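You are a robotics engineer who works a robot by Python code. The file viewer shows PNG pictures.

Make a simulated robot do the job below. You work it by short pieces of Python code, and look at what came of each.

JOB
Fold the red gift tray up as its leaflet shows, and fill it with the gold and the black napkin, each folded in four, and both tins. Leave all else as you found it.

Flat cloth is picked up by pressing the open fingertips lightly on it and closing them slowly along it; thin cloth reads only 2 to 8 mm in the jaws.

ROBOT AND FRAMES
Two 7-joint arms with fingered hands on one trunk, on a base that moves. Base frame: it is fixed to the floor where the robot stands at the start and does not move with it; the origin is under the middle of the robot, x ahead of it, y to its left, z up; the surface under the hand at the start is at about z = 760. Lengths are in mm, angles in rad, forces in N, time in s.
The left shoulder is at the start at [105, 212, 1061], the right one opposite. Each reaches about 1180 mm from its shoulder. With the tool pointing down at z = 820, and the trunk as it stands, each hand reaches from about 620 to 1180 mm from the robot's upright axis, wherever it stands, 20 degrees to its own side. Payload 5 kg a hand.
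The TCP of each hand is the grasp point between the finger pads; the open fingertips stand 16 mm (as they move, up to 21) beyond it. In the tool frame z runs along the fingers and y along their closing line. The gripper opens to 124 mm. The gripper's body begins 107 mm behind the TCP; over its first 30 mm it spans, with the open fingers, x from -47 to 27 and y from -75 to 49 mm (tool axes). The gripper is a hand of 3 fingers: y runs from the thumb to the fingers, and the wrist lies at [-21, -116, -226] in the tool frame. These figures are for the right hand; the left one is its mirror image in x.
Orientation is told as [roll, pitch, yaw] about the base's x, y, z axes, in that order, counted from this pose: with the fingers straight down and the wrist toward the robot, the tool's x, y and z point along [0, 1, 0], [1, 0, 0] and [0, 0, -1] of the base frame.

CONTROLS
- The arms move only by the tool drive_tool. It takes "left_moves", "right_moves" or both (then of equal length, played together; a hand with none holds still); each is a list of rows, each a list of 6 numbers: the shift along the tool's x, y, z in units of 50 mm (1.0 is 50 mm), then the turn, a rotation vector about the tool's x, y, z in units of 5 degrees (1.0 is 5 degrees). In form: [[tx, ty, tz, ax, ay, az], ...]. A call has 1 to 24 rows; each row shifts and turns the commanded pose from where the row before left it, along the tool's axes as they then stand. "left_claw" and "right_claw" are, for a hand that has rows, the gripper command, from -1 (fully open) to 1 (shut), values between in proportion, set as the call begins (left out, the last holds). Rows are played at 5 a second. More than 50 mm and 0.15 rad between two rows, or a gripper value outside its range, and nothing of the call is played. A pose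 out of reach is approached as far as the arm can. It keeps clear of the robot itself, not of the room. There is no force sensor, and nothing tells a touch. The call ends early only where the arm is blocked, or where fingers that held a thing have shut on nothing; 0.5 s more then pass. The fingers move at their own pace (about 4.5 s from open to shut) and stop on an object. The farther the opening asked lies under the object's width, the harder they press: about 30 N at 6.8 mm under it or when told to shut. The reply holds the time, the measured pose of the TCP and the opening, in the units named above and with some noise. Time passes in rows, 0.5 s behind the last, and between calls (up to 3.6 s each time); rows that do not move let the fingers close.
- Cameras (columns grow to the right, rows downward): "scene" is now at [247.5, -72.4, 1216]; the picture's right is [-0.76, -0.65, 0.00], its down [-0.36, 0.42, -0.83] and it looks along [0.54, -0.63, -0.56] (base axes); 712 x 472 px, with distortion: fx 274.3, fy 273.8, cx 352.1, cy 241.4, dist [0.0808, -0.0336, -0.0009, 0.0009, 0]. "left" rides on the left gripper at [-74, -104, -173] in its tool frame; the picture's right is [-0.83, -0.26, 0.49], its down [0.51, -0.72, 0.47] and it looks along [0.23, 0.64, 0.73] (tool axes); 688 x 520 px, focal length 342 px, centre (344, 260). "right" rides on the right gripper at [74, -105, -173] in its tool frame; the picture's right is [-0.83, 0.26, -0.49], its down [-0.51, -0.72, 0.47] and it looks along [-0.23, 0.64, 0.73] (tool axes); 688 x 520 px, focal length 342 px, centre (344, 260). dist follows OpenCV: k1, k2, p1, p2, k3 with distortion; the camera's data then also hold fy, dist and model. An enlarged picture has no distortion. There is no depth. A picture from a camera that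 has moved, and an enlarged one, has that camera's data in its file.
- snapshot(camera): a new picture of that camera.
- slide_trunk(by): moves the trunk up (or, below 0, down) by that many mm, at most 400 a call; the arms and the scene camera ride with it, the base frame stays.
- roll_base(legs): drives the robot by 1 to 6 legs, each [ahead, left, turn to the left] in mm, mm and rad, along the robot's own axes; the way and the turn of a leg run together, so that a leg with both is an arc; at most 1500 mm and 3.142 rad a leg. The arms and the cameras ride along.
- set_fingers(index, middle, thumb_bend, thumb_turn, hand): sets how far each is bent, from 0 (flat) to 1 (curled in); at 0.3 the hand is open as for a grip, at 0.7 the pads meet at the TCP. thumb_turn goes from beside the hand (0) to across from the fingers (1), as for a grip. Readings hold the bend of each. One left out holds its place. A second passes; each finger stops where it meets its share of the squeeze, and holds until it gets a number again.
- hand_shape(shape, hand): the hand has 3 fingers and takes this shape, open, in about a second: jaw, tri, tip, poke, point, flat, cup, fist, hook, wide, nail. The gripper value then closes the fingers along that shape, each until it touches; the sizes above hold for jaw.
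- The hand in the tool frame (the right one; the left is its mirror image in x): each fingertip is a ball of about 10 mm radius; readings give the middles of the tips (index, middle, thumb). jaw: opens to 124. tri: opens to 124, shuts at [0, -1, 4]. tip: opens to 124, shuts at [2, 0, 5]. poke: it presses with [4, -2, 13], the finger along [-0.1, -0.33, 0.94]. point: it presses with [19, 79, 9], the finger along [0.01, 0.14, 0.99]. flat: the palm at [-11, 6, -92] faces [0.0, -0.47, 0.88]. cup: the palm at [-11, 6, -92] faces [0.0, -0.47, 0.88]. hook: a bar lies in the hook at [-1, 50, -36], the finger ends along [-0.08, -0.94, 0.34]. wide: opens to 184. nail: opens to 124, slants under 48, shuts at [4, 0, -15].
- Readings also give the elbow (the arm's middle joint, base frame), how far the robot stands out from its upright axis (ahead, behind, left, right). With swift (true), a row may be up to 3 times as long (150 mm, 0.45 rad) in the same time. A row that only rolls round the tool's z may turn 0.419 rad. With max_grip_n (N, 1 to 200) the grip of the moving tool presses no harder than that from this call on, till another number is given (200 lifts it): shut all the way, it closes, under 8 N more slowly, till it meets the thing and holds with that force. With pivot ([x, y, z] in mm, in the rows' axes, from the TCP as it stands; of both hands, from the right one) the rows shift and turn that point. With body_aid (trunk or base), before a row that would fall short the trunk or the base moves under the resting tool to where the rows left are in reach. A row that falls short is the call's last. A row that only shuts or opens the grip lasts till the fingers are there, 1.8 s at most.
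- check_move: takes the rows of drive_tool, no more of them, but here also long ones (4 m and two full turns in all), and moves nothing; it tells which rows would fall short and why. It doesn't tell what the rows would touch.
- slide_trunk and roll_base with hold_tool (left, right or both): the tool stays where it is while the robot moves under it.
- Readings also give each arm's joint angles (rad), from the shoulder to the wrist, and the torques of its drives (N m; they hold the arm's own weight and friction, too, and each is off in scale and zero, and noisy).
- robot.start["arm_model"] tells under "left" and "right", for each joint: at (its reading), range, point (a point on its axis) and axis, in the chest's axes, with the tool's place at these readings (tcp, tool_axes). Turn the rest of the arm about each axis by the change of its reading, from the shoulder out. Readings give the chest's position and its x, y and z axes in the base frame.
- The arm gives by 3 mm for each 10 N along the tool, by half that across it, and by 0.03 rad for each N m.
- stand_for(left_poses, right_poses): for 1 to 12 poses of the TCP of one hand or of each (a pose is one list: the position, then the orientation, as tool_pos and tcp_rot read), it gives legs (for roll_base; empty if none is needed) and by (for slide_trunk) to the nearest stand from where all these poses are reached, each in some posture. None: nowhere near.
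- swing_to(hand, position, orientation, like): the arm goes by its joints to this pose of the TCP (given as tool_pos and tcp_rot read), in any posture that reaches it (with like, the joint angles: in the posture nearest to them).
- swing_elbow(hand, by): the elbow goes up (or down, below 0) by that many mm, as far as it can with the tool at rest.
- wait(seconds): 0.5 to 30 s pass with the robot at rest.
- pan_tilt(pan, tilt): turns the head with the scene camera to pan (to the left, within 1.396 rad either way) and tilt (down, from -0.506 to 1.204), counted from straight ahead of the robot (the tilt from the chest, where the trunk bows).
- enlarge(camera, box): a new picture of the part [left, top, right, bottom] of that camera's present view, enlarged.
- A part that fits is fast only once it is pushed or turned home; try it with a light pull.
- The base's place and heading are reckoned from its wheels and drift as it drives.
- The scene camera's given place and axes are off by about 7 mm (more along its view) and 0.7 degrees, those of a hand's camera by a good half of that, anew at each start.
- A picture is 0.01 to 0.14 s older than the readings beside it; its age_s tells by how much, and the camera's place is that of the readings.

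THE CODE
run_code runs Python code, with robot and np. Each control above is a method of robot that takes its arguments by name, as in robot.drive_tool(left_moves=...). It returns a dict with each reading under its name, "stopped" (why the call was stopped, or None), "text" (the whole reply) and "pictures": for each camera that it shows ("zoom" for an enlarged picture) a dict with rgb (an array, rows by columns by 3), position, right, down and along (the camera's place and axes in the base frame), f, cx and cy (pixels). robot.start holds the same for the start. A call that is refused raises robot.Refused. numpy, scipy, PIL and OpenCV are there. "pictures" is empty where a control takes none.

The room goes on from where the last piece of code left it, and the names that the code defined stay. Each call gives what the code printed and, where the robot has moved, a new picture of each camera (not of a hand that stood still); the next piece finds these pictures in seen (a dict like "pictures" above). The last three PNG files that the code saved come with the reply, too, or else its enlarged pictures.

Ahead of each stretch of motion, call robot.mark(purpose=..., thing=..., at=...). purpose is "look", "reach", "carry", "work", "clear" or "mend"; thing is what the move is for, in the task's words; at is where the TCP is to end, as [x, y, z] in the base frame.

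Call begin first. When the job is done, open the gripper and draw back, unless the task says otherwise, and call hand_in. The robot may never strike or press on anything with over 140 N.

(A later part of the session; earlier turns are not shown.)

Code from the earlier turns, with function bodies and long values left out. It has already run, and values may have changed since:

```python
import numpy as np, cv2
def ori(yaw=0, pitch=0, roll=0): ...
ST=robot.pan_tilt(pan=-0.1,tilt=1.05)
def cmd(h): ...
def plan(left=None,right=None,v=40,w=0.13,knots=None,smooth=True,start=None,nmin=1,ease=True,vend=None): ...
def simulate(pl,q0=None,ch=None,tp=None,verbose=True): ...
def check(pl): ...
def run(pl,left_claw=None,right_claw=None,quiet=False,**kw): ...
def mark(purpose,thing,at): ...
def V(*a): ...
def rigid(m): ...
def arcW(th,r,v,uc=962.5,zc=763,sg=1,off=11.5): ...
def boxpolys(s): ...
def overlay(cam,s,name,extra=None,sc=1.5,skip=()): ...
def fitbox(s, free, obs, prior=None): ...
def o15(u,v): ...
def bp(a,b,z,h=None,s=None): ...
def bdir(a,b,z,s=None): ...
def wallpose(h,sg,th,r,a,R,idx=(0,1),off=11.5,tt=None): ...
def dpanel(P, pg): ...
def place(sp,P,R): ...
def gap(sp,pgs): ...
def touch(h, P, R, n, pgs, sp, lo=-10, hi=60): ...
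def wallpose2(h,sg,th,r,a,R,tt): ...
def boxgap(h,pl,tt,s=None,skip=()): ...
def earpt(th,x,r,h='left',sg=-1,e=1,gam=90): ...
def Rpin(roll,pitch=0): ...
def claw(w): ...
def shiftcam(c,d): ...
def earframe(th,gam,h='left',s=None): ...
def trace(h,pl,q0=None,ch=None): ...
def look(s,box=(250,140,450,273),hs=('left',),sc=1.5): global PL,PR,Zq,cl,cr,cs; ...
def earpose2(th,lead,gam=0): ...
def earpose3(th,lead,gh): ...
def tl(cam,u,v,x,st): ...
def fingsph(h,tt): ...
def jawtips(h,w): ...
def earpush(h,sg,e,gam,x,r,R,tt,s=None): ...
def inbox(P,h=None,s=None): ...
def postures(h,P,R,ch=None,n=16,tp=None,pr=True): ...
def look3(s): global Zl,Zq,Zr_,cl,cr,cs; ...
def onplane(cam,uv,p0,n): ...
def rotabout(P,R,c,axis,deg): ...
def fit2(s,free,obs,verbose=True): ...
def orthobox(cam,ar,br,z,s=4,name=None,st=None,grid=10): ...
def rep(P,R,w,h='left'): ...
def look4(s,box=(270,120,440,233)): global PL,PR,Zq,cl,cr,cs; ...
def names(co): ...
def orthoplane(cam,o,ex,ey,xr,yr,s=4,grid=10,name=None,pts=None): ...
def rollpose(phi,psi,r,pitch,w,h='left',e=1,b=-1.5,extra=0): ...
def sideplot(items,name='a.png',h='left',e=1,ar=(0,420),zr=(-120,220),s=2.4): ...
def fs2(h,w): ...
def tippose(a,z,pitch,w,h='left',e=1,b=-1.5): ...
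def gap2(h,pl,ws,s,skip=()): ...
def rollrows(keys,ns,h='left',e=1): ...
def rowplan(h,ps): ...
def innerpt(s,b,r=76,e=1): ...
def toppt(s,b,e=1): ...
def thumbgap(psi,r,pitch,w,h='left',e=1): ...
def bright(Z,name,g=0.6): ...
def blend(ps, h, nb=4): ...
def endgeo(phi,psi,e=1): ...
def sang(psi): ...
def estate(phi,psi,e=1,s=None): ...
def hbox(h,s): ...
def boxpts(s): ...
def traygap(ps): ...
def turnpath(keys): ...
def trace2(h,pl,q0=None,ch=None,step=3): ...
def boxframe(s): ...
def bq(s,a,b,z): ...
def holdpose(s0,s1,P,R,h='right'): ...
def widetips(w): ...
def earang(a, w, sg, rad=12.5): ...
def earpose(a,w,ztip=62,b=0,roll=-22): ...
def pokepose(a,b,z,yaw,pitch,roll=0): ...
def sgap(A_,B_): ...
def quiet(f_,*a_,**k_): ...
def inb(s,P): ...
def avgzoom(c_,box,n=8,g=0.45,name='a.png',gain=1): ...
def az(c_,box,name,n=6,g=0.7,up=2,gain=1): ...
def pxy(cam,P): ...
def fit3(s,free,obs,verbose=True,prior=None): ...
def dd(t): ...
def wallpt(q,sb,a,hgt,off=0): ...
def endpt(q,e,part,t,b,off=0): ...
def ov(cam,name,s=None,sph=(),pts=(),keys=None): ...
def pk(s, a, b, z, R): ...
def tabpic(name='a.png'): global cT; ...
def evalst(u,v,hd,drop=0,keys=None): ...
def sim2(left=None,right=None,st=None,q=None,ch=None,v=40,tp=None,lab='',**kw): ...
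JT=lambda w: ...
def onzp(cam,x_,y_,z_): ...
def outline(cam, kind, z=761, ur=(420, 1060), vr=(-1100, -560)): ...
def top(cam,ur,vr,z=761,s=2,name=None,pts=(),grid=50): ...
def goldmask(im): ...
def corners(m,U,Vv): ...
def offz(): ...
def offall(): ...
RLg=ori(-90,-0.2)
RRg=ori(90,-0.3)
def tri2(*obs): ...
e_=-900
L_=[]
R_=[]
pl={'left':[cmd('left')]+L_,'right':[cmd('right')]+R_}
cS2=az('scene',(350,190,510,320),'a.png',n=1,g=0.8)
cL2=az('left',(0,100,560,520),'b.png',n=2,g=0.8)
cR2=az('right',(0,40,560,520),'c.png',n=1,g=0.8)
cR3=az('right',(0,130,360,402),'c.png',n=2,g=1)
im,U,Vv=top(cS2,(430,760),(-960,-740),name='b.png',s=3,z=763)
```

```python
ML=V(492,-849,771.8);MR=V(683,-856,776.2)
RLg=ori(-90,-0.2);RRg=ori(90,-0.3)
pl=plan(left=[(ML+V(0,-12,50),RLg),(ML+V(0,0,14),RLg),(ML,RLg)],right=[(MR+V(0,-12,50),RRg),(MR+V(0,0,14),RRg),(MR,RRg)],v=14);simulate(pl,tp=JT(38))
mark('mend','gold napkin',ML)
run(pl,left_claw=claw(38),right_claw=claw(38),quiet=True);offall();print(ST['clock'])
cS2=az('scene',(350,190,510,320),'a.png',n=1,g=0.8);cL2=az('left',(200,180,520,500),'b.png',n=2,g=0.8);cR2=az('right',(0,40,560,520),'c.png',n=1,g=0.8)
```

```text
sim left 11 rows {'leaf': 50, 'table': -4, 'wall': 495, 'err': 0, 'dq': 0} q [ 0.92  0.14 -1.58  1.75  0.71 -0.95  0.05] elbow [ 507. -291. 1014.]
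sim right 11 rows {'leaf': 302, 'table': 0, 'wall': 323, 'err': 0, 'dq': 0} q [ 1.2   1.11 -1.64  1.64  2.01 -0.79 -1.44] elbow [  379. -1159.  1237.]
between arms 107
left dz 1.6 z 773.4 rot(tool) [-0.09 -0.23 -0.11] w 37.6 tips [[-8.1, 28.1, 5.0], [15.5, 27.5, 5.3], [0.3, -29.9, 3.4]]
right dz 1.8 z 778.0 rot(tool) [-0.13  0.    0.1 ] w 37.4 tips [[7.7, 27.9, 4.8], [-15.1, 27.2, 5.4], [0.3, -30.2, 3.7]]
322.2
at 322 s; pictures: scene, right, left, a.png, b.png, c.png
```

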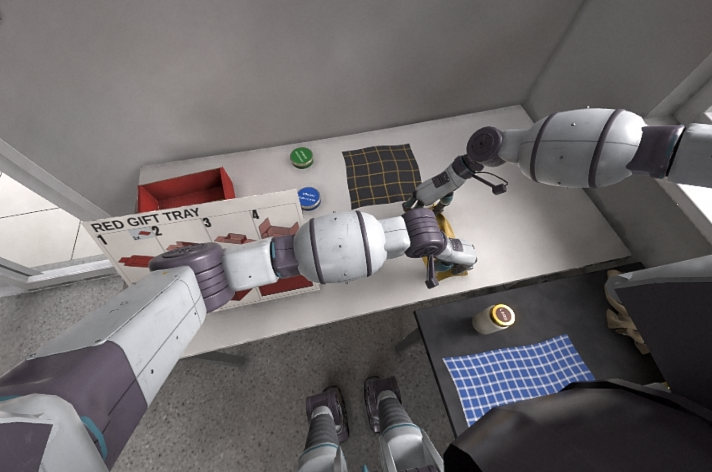

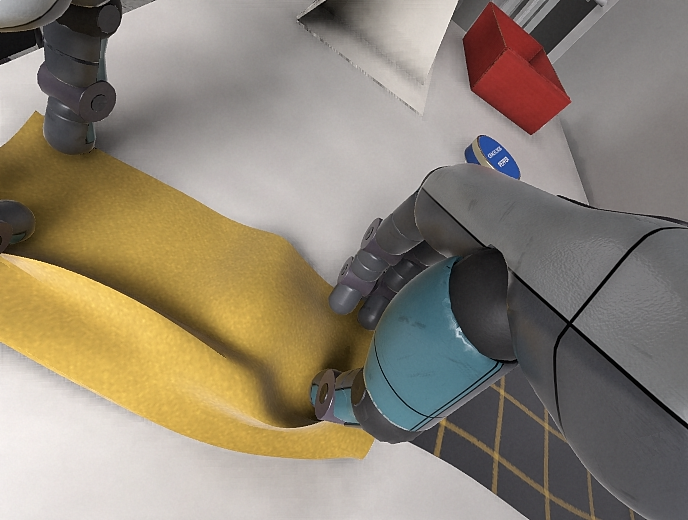

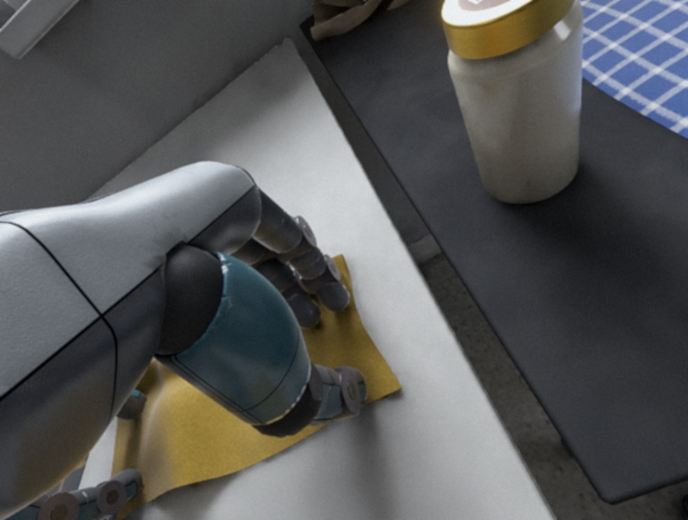

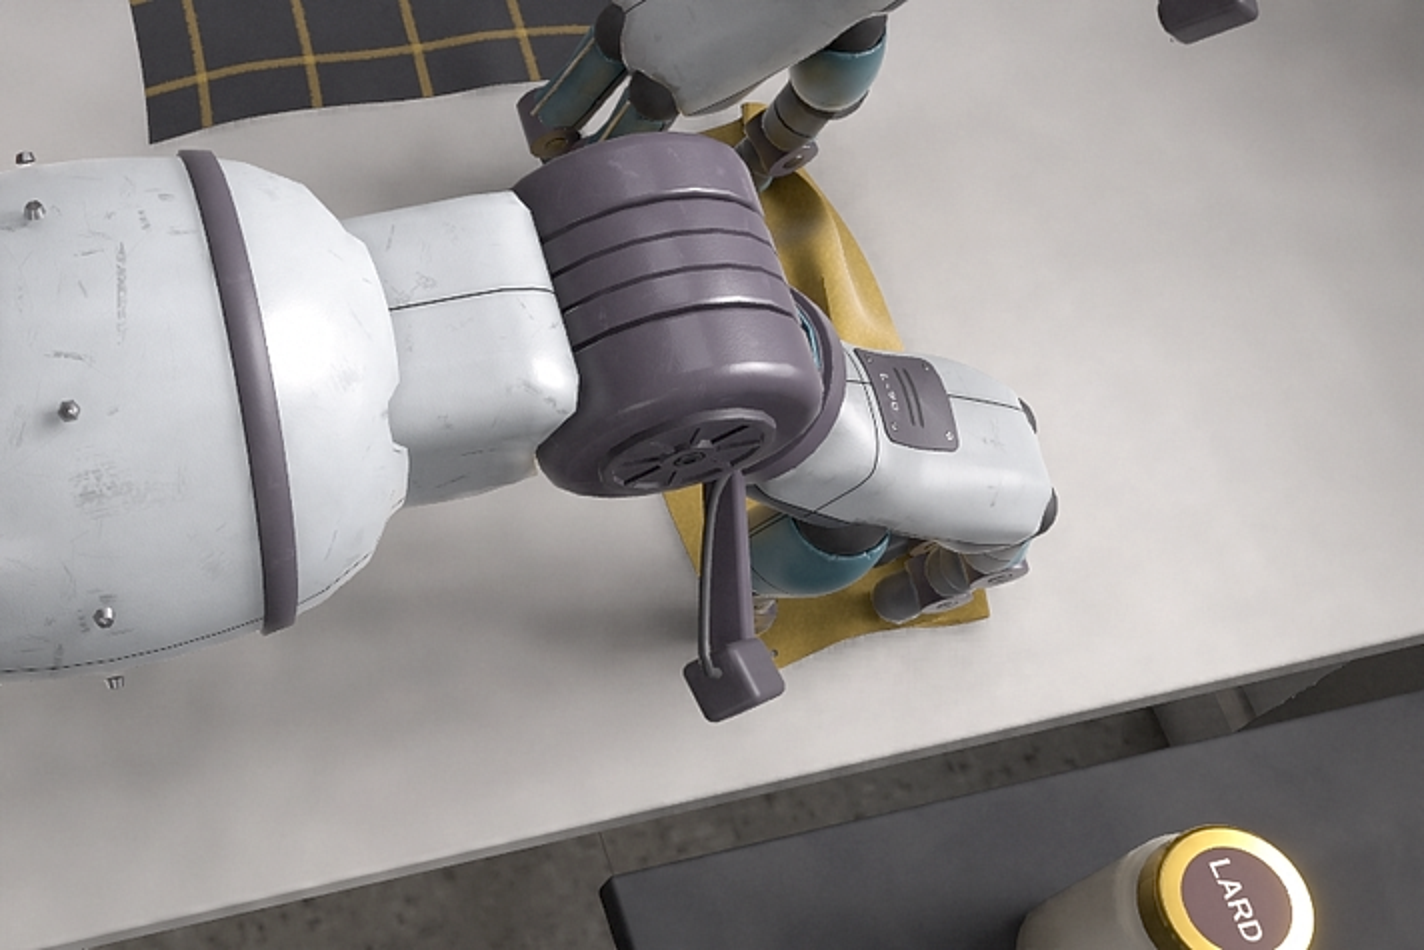

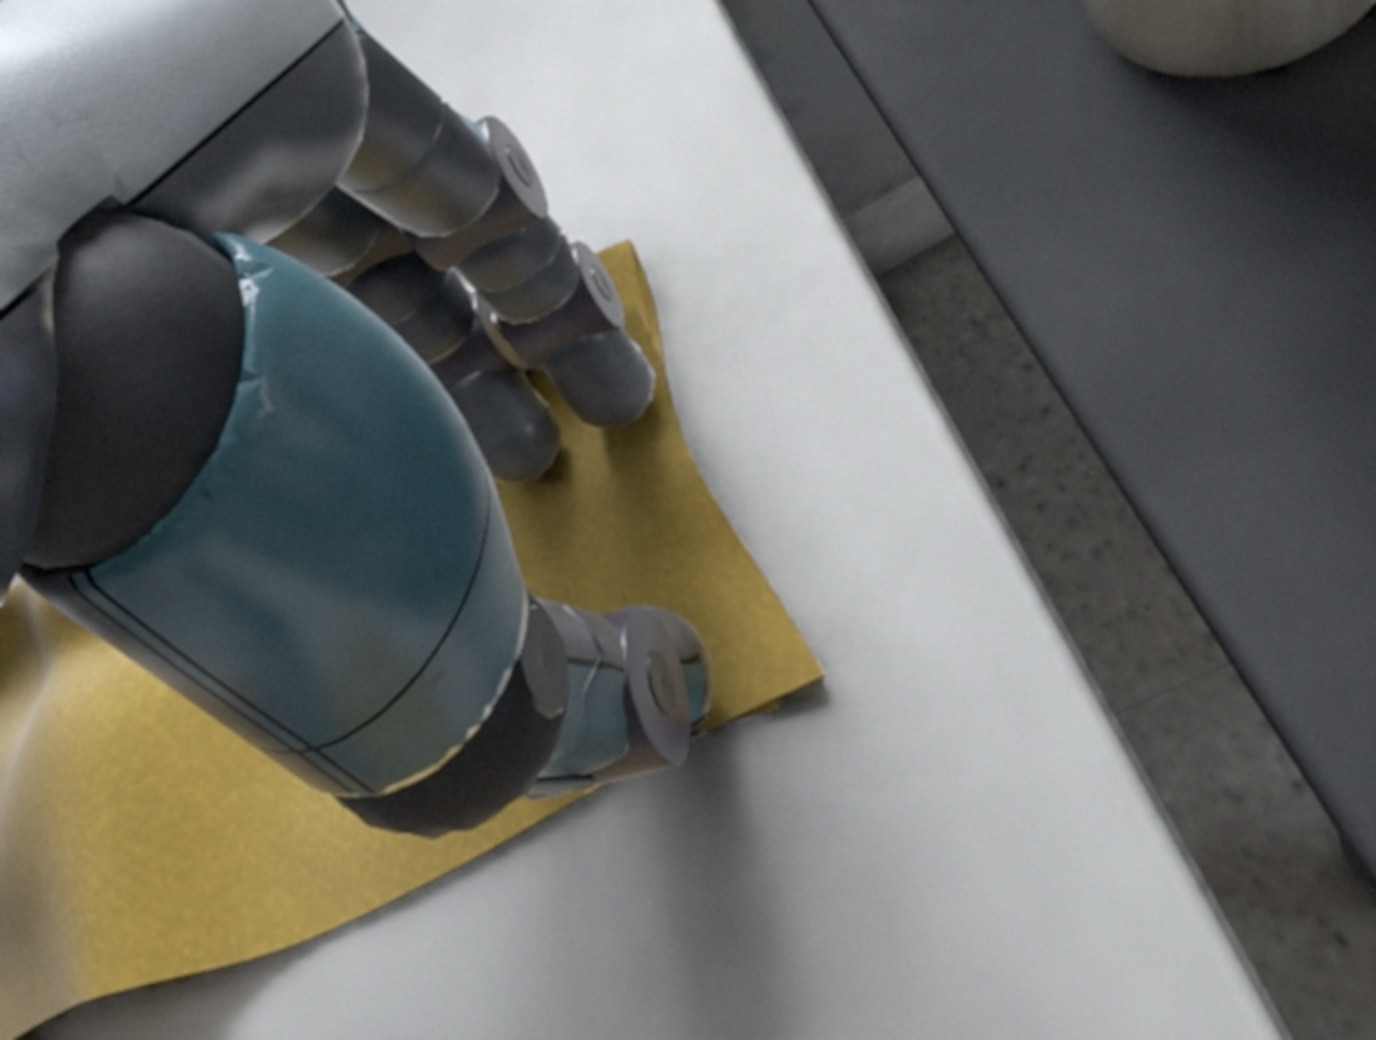

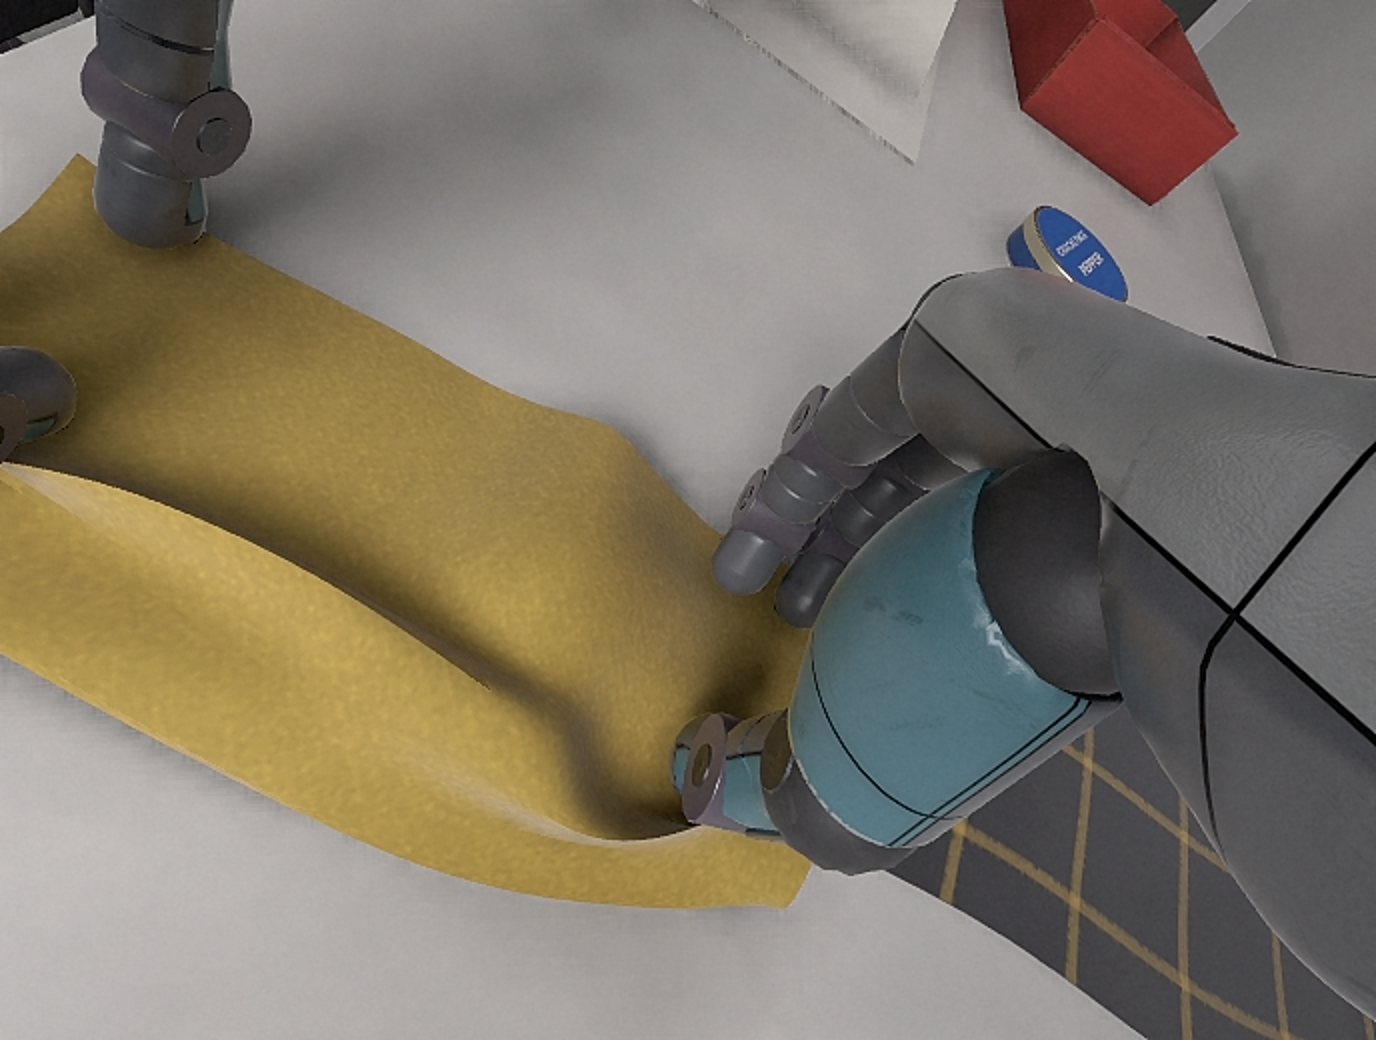

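```python
ML=V(492,-849,770.6);MR=V(683,-856,775.1)
mark('mend','gold napkin',ML)
run({'left':[cmd('left'),(ML,RLg)],'right':[cmd('right'),(MR,RRg)]},quiet=True)
pl={'left':[cmd('left')]*3,'right':[cmd('right')]*3}
run(pl,left_claw=1,right_claw=1,max_grip_n=20,quiet=True);offall();print(ST['clock'])
cS2=az('scene',(390,190,500,300),'a.png',n=1,g=0.8);cL2=az('left',(100,180,520,520),'b.png',n=2,g=0.8);cR2=az('right',(0,40,560,520),'c.png',n=1,g=0.8)
```

```text
left dz 3.6 z 774.2 rot(tool) [-0.09 -0.23 -0.11] w 0.0 tips [[-8.0, 8.7, 6.1], [14.9, 6.6, 6.5], [0.3, -9.5, 4.5]]
right dz 3.0 z 778.1 rot(tool) [0.1 0.  0.1] w 0.0 tips [[15.1, 1.2, 3.7], [-15.6, 3.7, 4.1], [-1.2, -10.1, 4.2]]
325.3
at 326 s; pictures: scene, right, left, a.png, b.png, c.png
```

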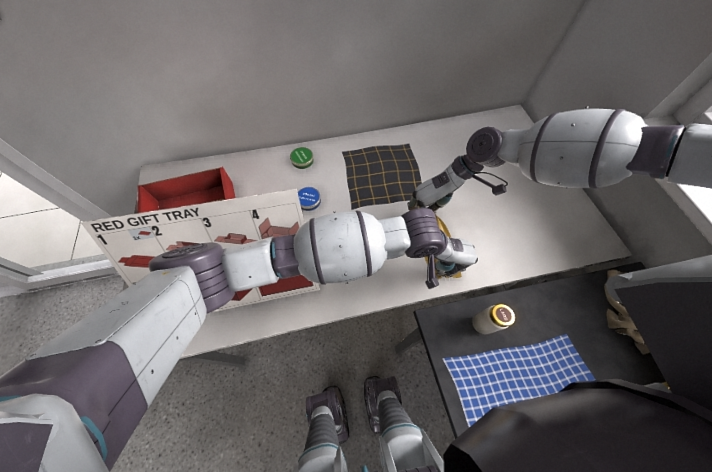

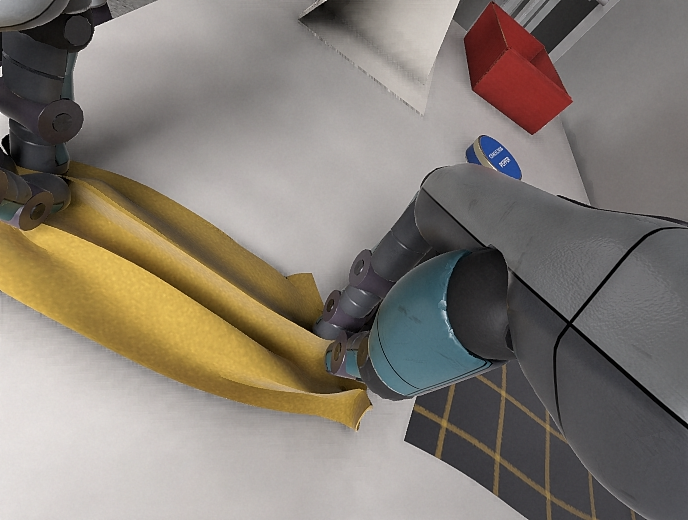

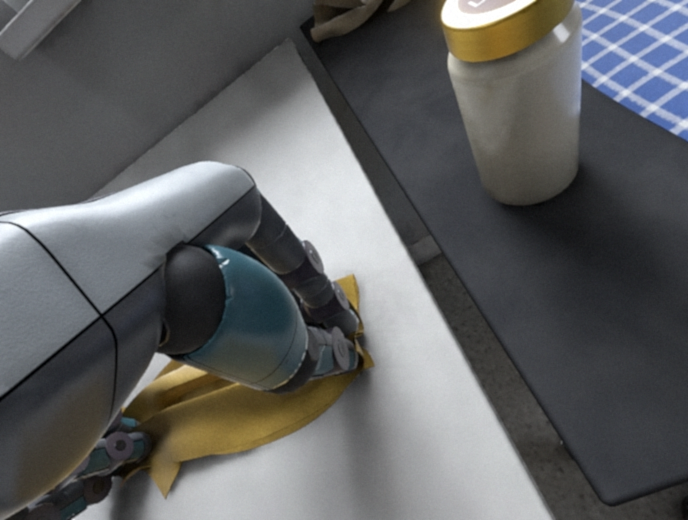

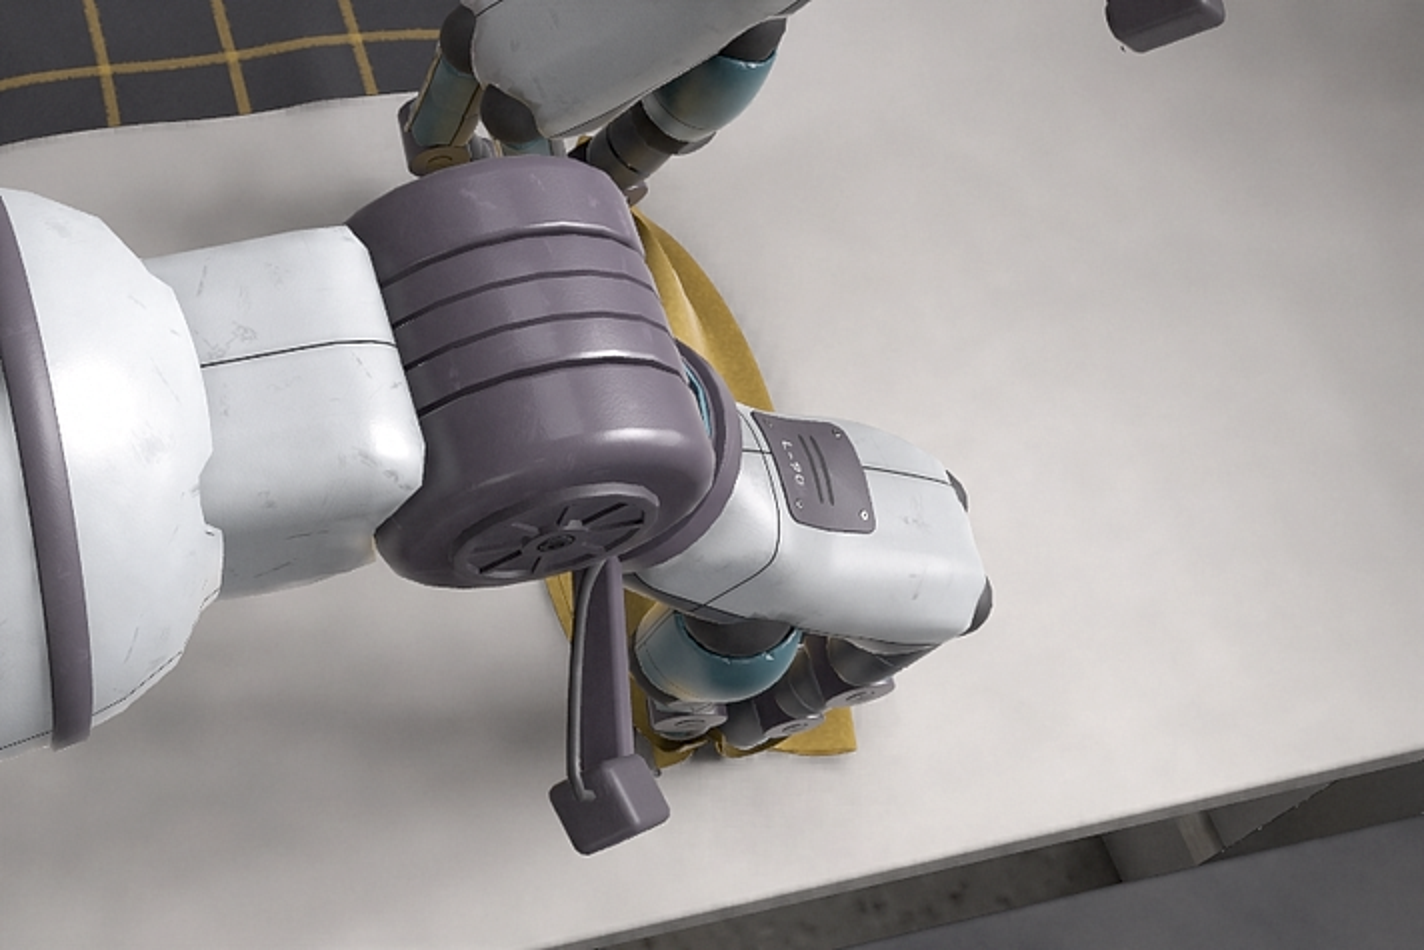

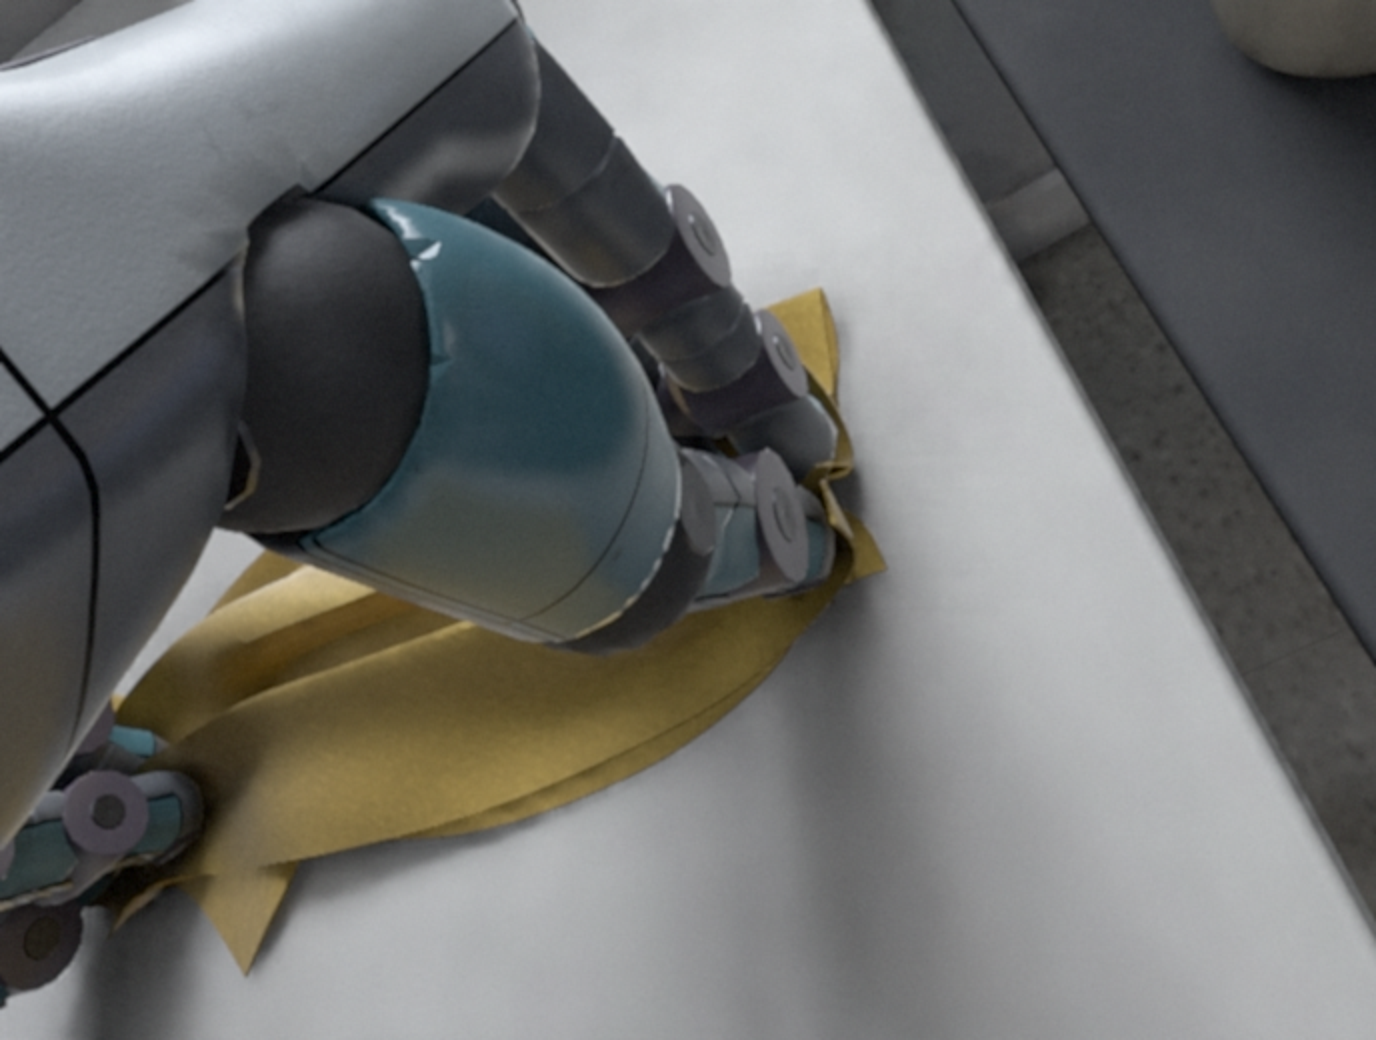

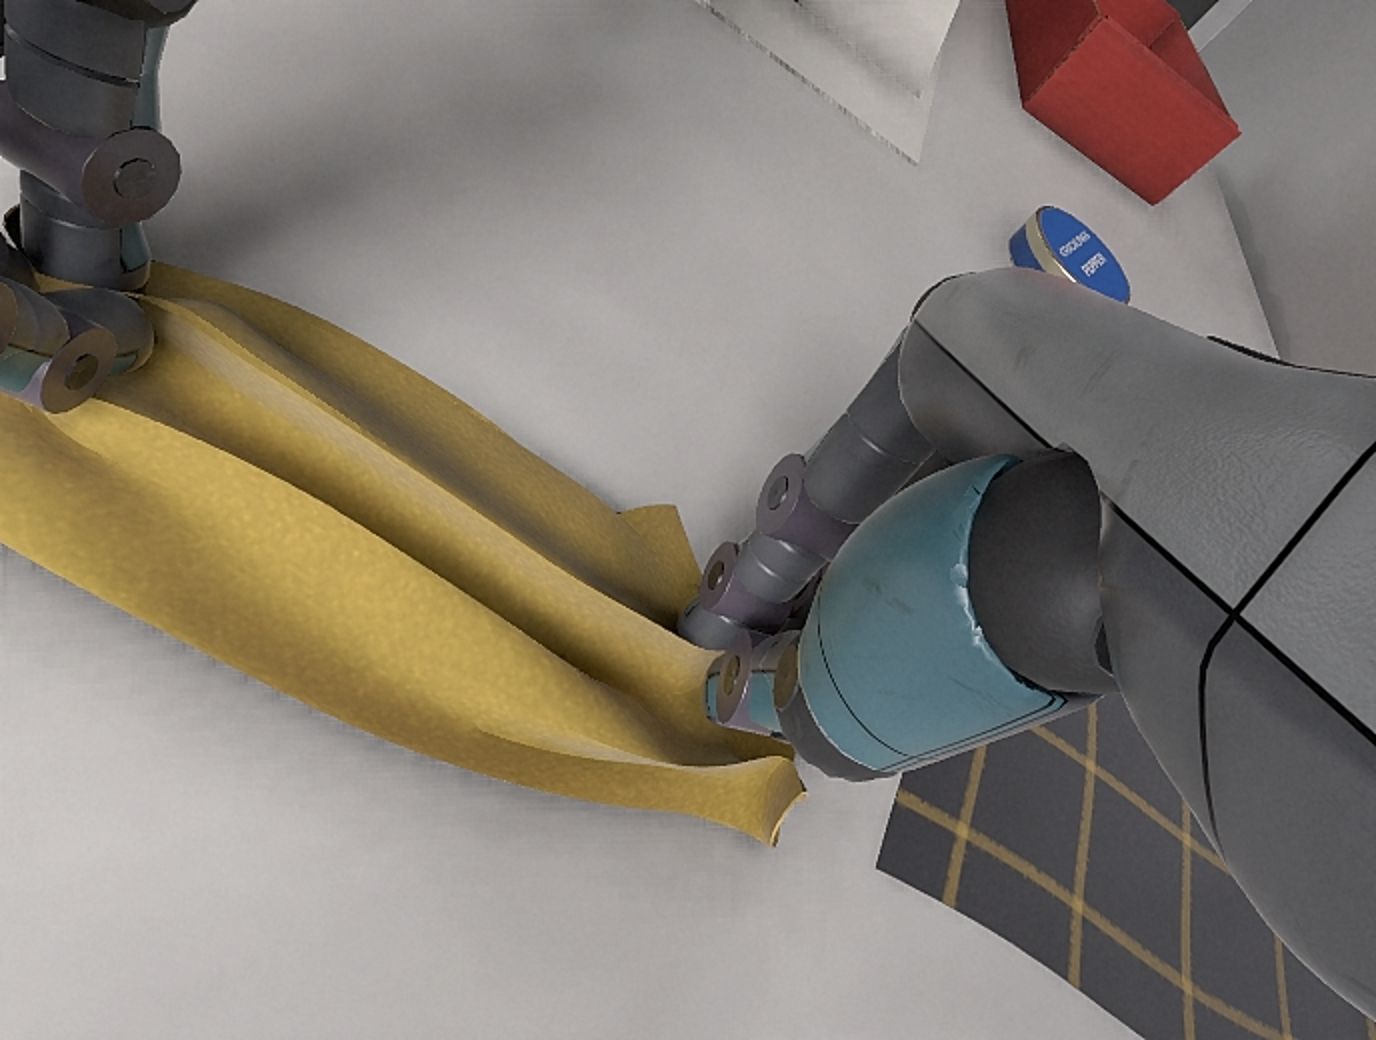

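```python
ML2=V(491,-840,895);MR2=V(684,-847,899.5)
mark('mend','gold napkin',ML2)
pl=plan(left=[(ML2,RLg)],right=[(MR2,RRg)],v=15);simulate(pl,tp=JT(2))
run(pl,quiet=True);offall();print(ST['clock'])
cS2=az('scene',(370,170,520,310),'a.png',n=1,g=0.8);cL2=az('left',(0,180,560,520),'b.png',n=2,g=0.8);cR2=az('right',(0,40,560,520),'c.png',n=1,g=0.8)
```

```text
sim left 10 rows {'leaf': 46, 'table': -2, 'wall': 485, 'err': 0, 'dq': 0} q [ 1.03  0.15 -1.49  1.95  0.79 -1.14  0.15] elbow [ 545. -288. 1053.]
sim right 10 rows {'leaf': 293, 'table': 2, 'wall': 333, 'err': 0, 'dq': 0} q [ 1.38  1.21 -1.63  1.82  1.98 -0.9  -1.26] elbow [  357. -1181.  1290.]
between arms 106
left dz 0.1 z 895.1 rot(tool) [-0.03  0.17 -0.22] w 0.0 tips [[-8.0, 8.7, 6.1], [15.6, 4.6, 4.9], [-0.6, -8.5, 5.2]]
right dz 0.9 z 900.4 rot(tool) [-0.07  0.12  0.27] w 0.0 tips [[5.1, 4.7, 4.6], [-17.0, 6.3, 3.8], [-5.6, -7.3, 4.0]]
328.0
at 328 s; pictures: scene, right, left, a.png, b.png, c.png
```

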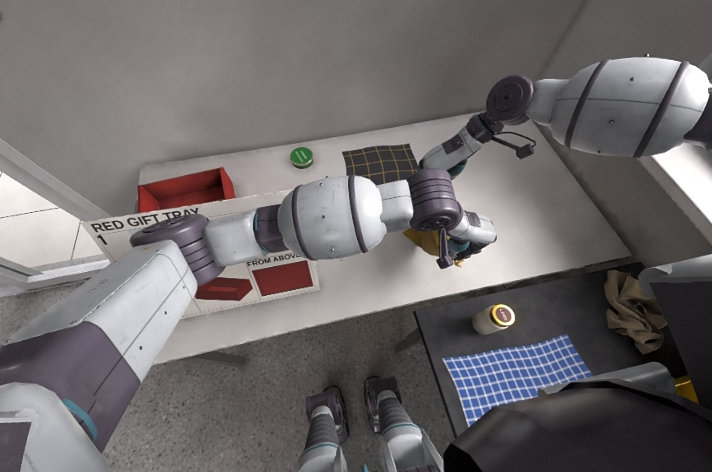

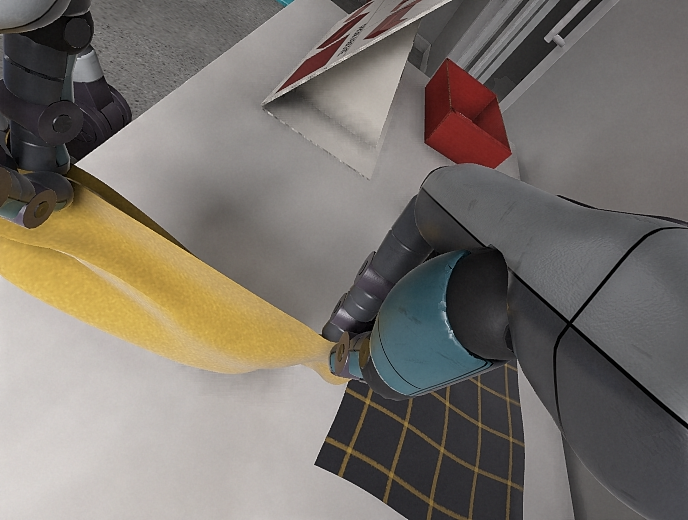

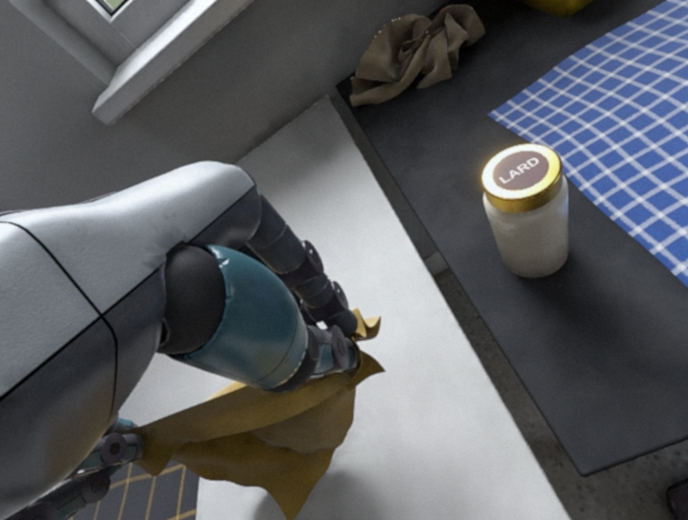

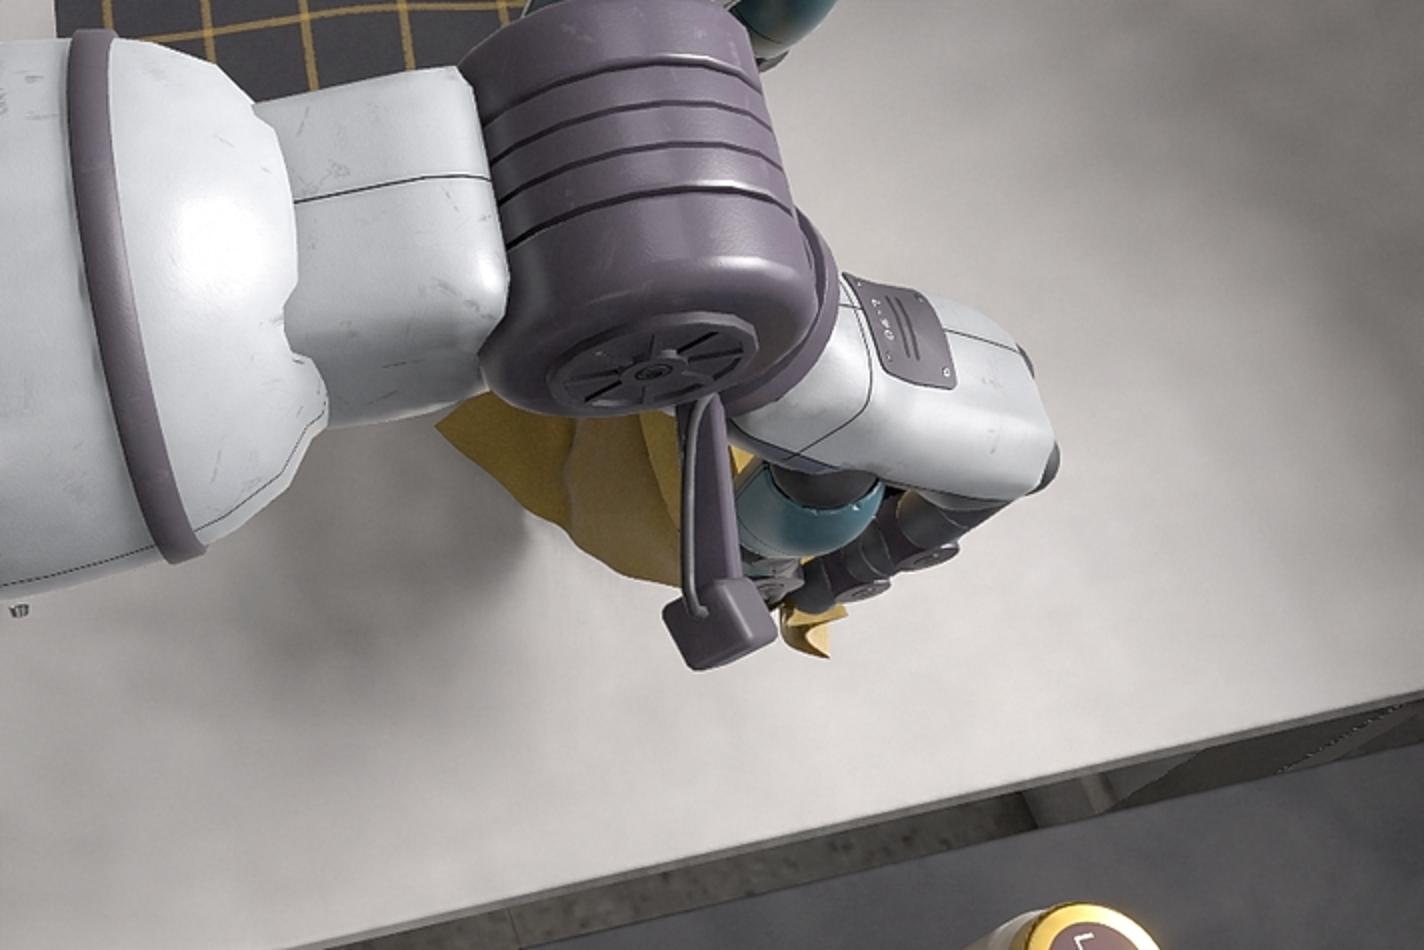

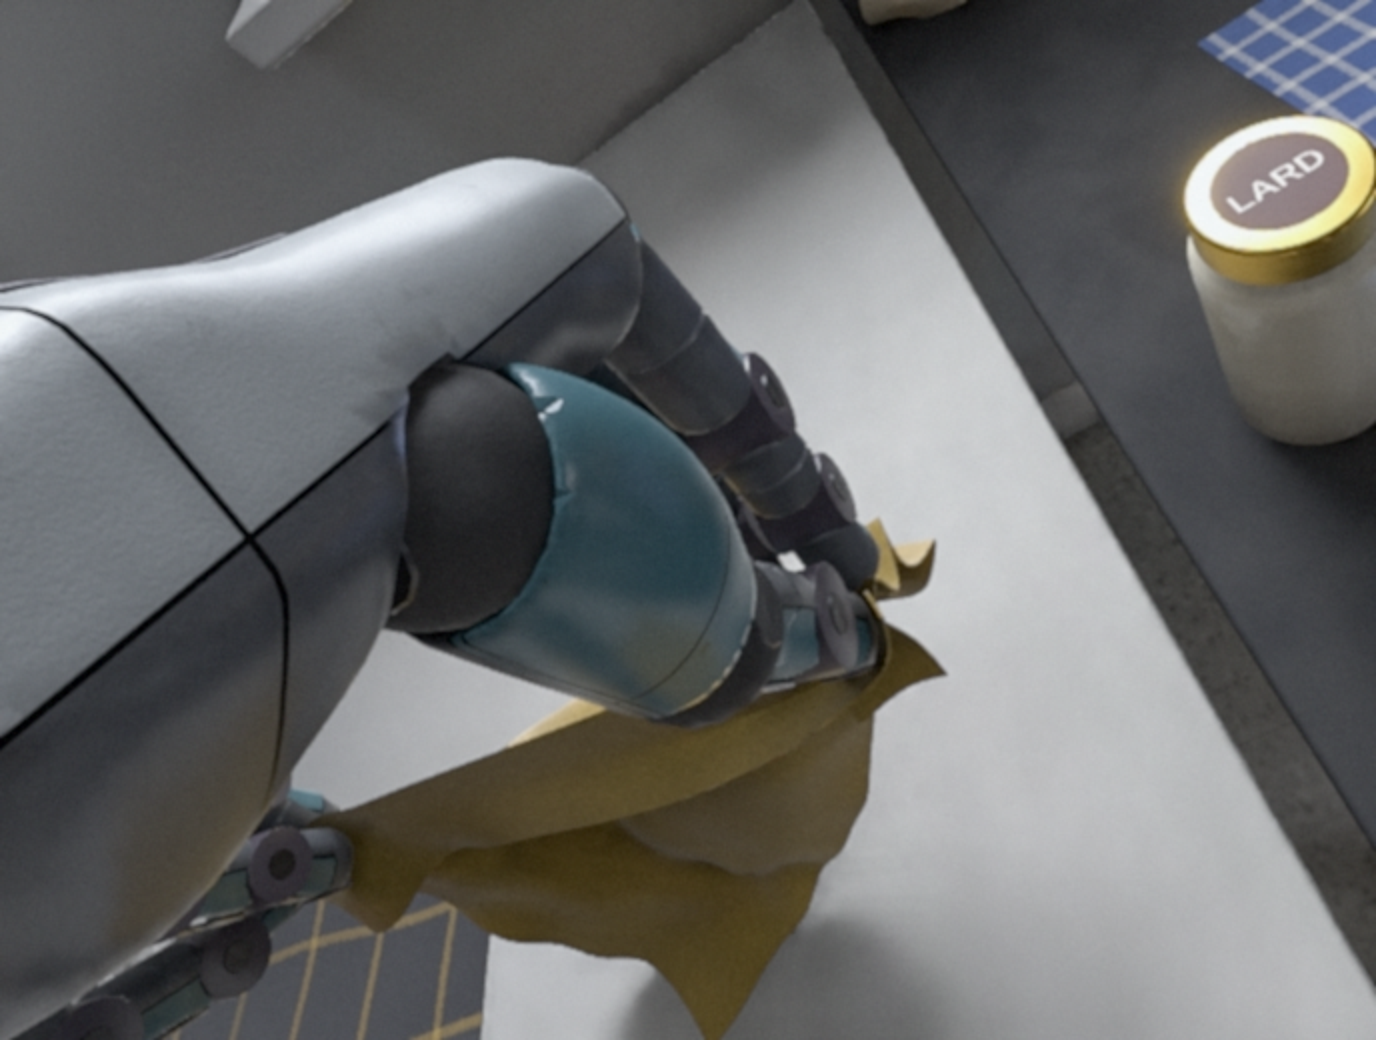

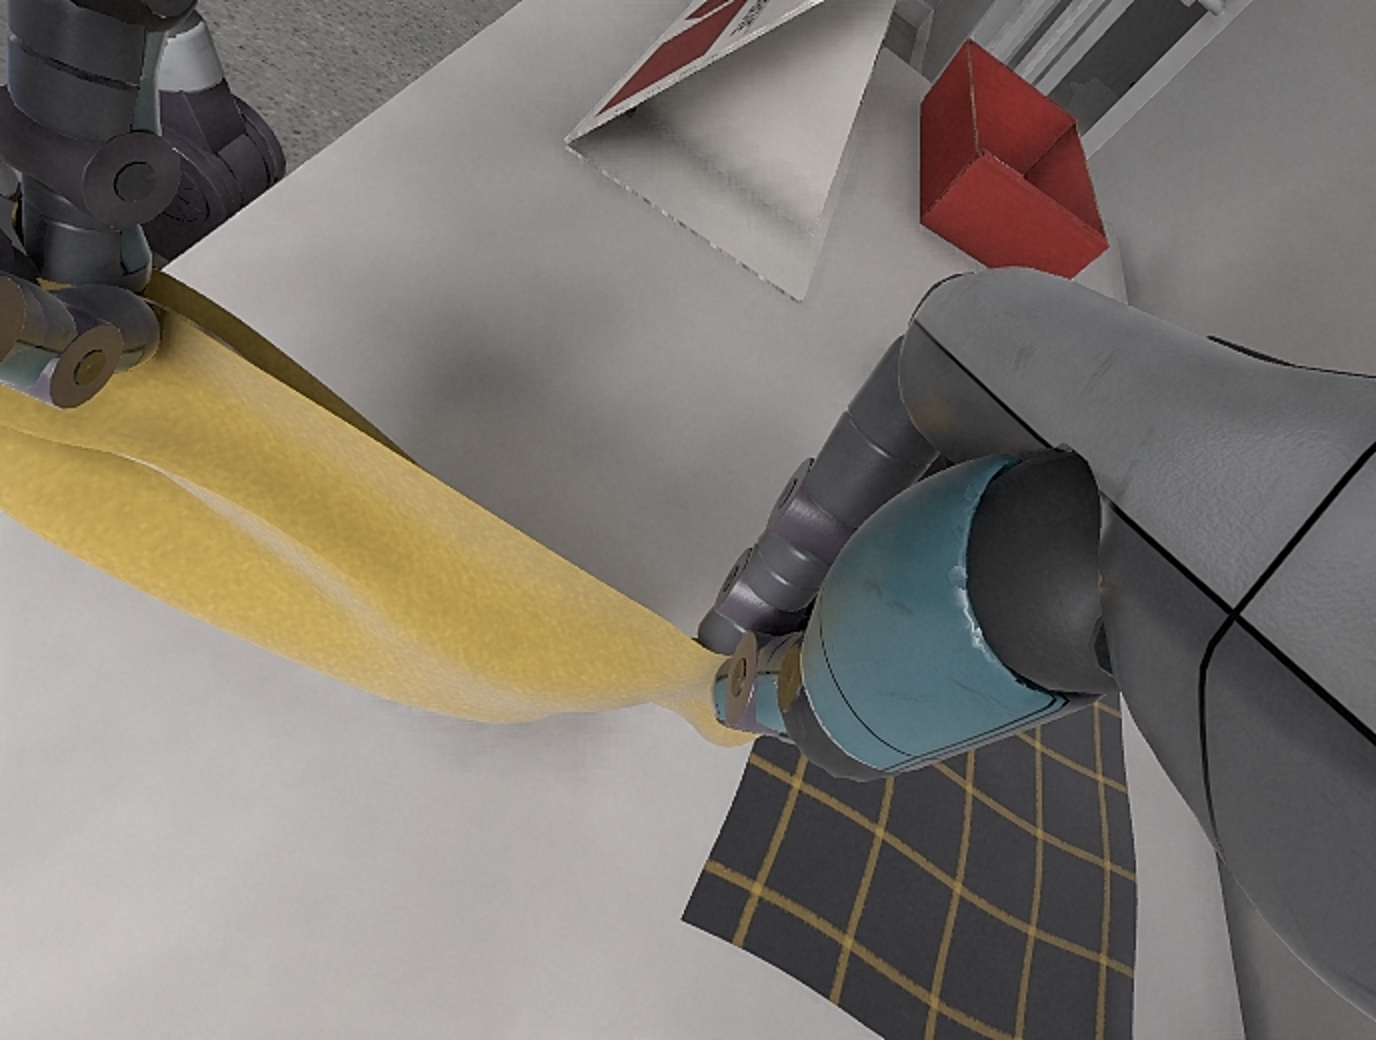

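```python
az('left',(310,280,410,400),'a.png',n=4,g=0.7);az('scene',(435,235,475,275),'b.png',n=3,g=0.7);cL3=az('left',(100,360,400,520),'c.png',n=4,g=0.5)
```

```text
at 328 s; pictures: a.png, b.png, c.png
```

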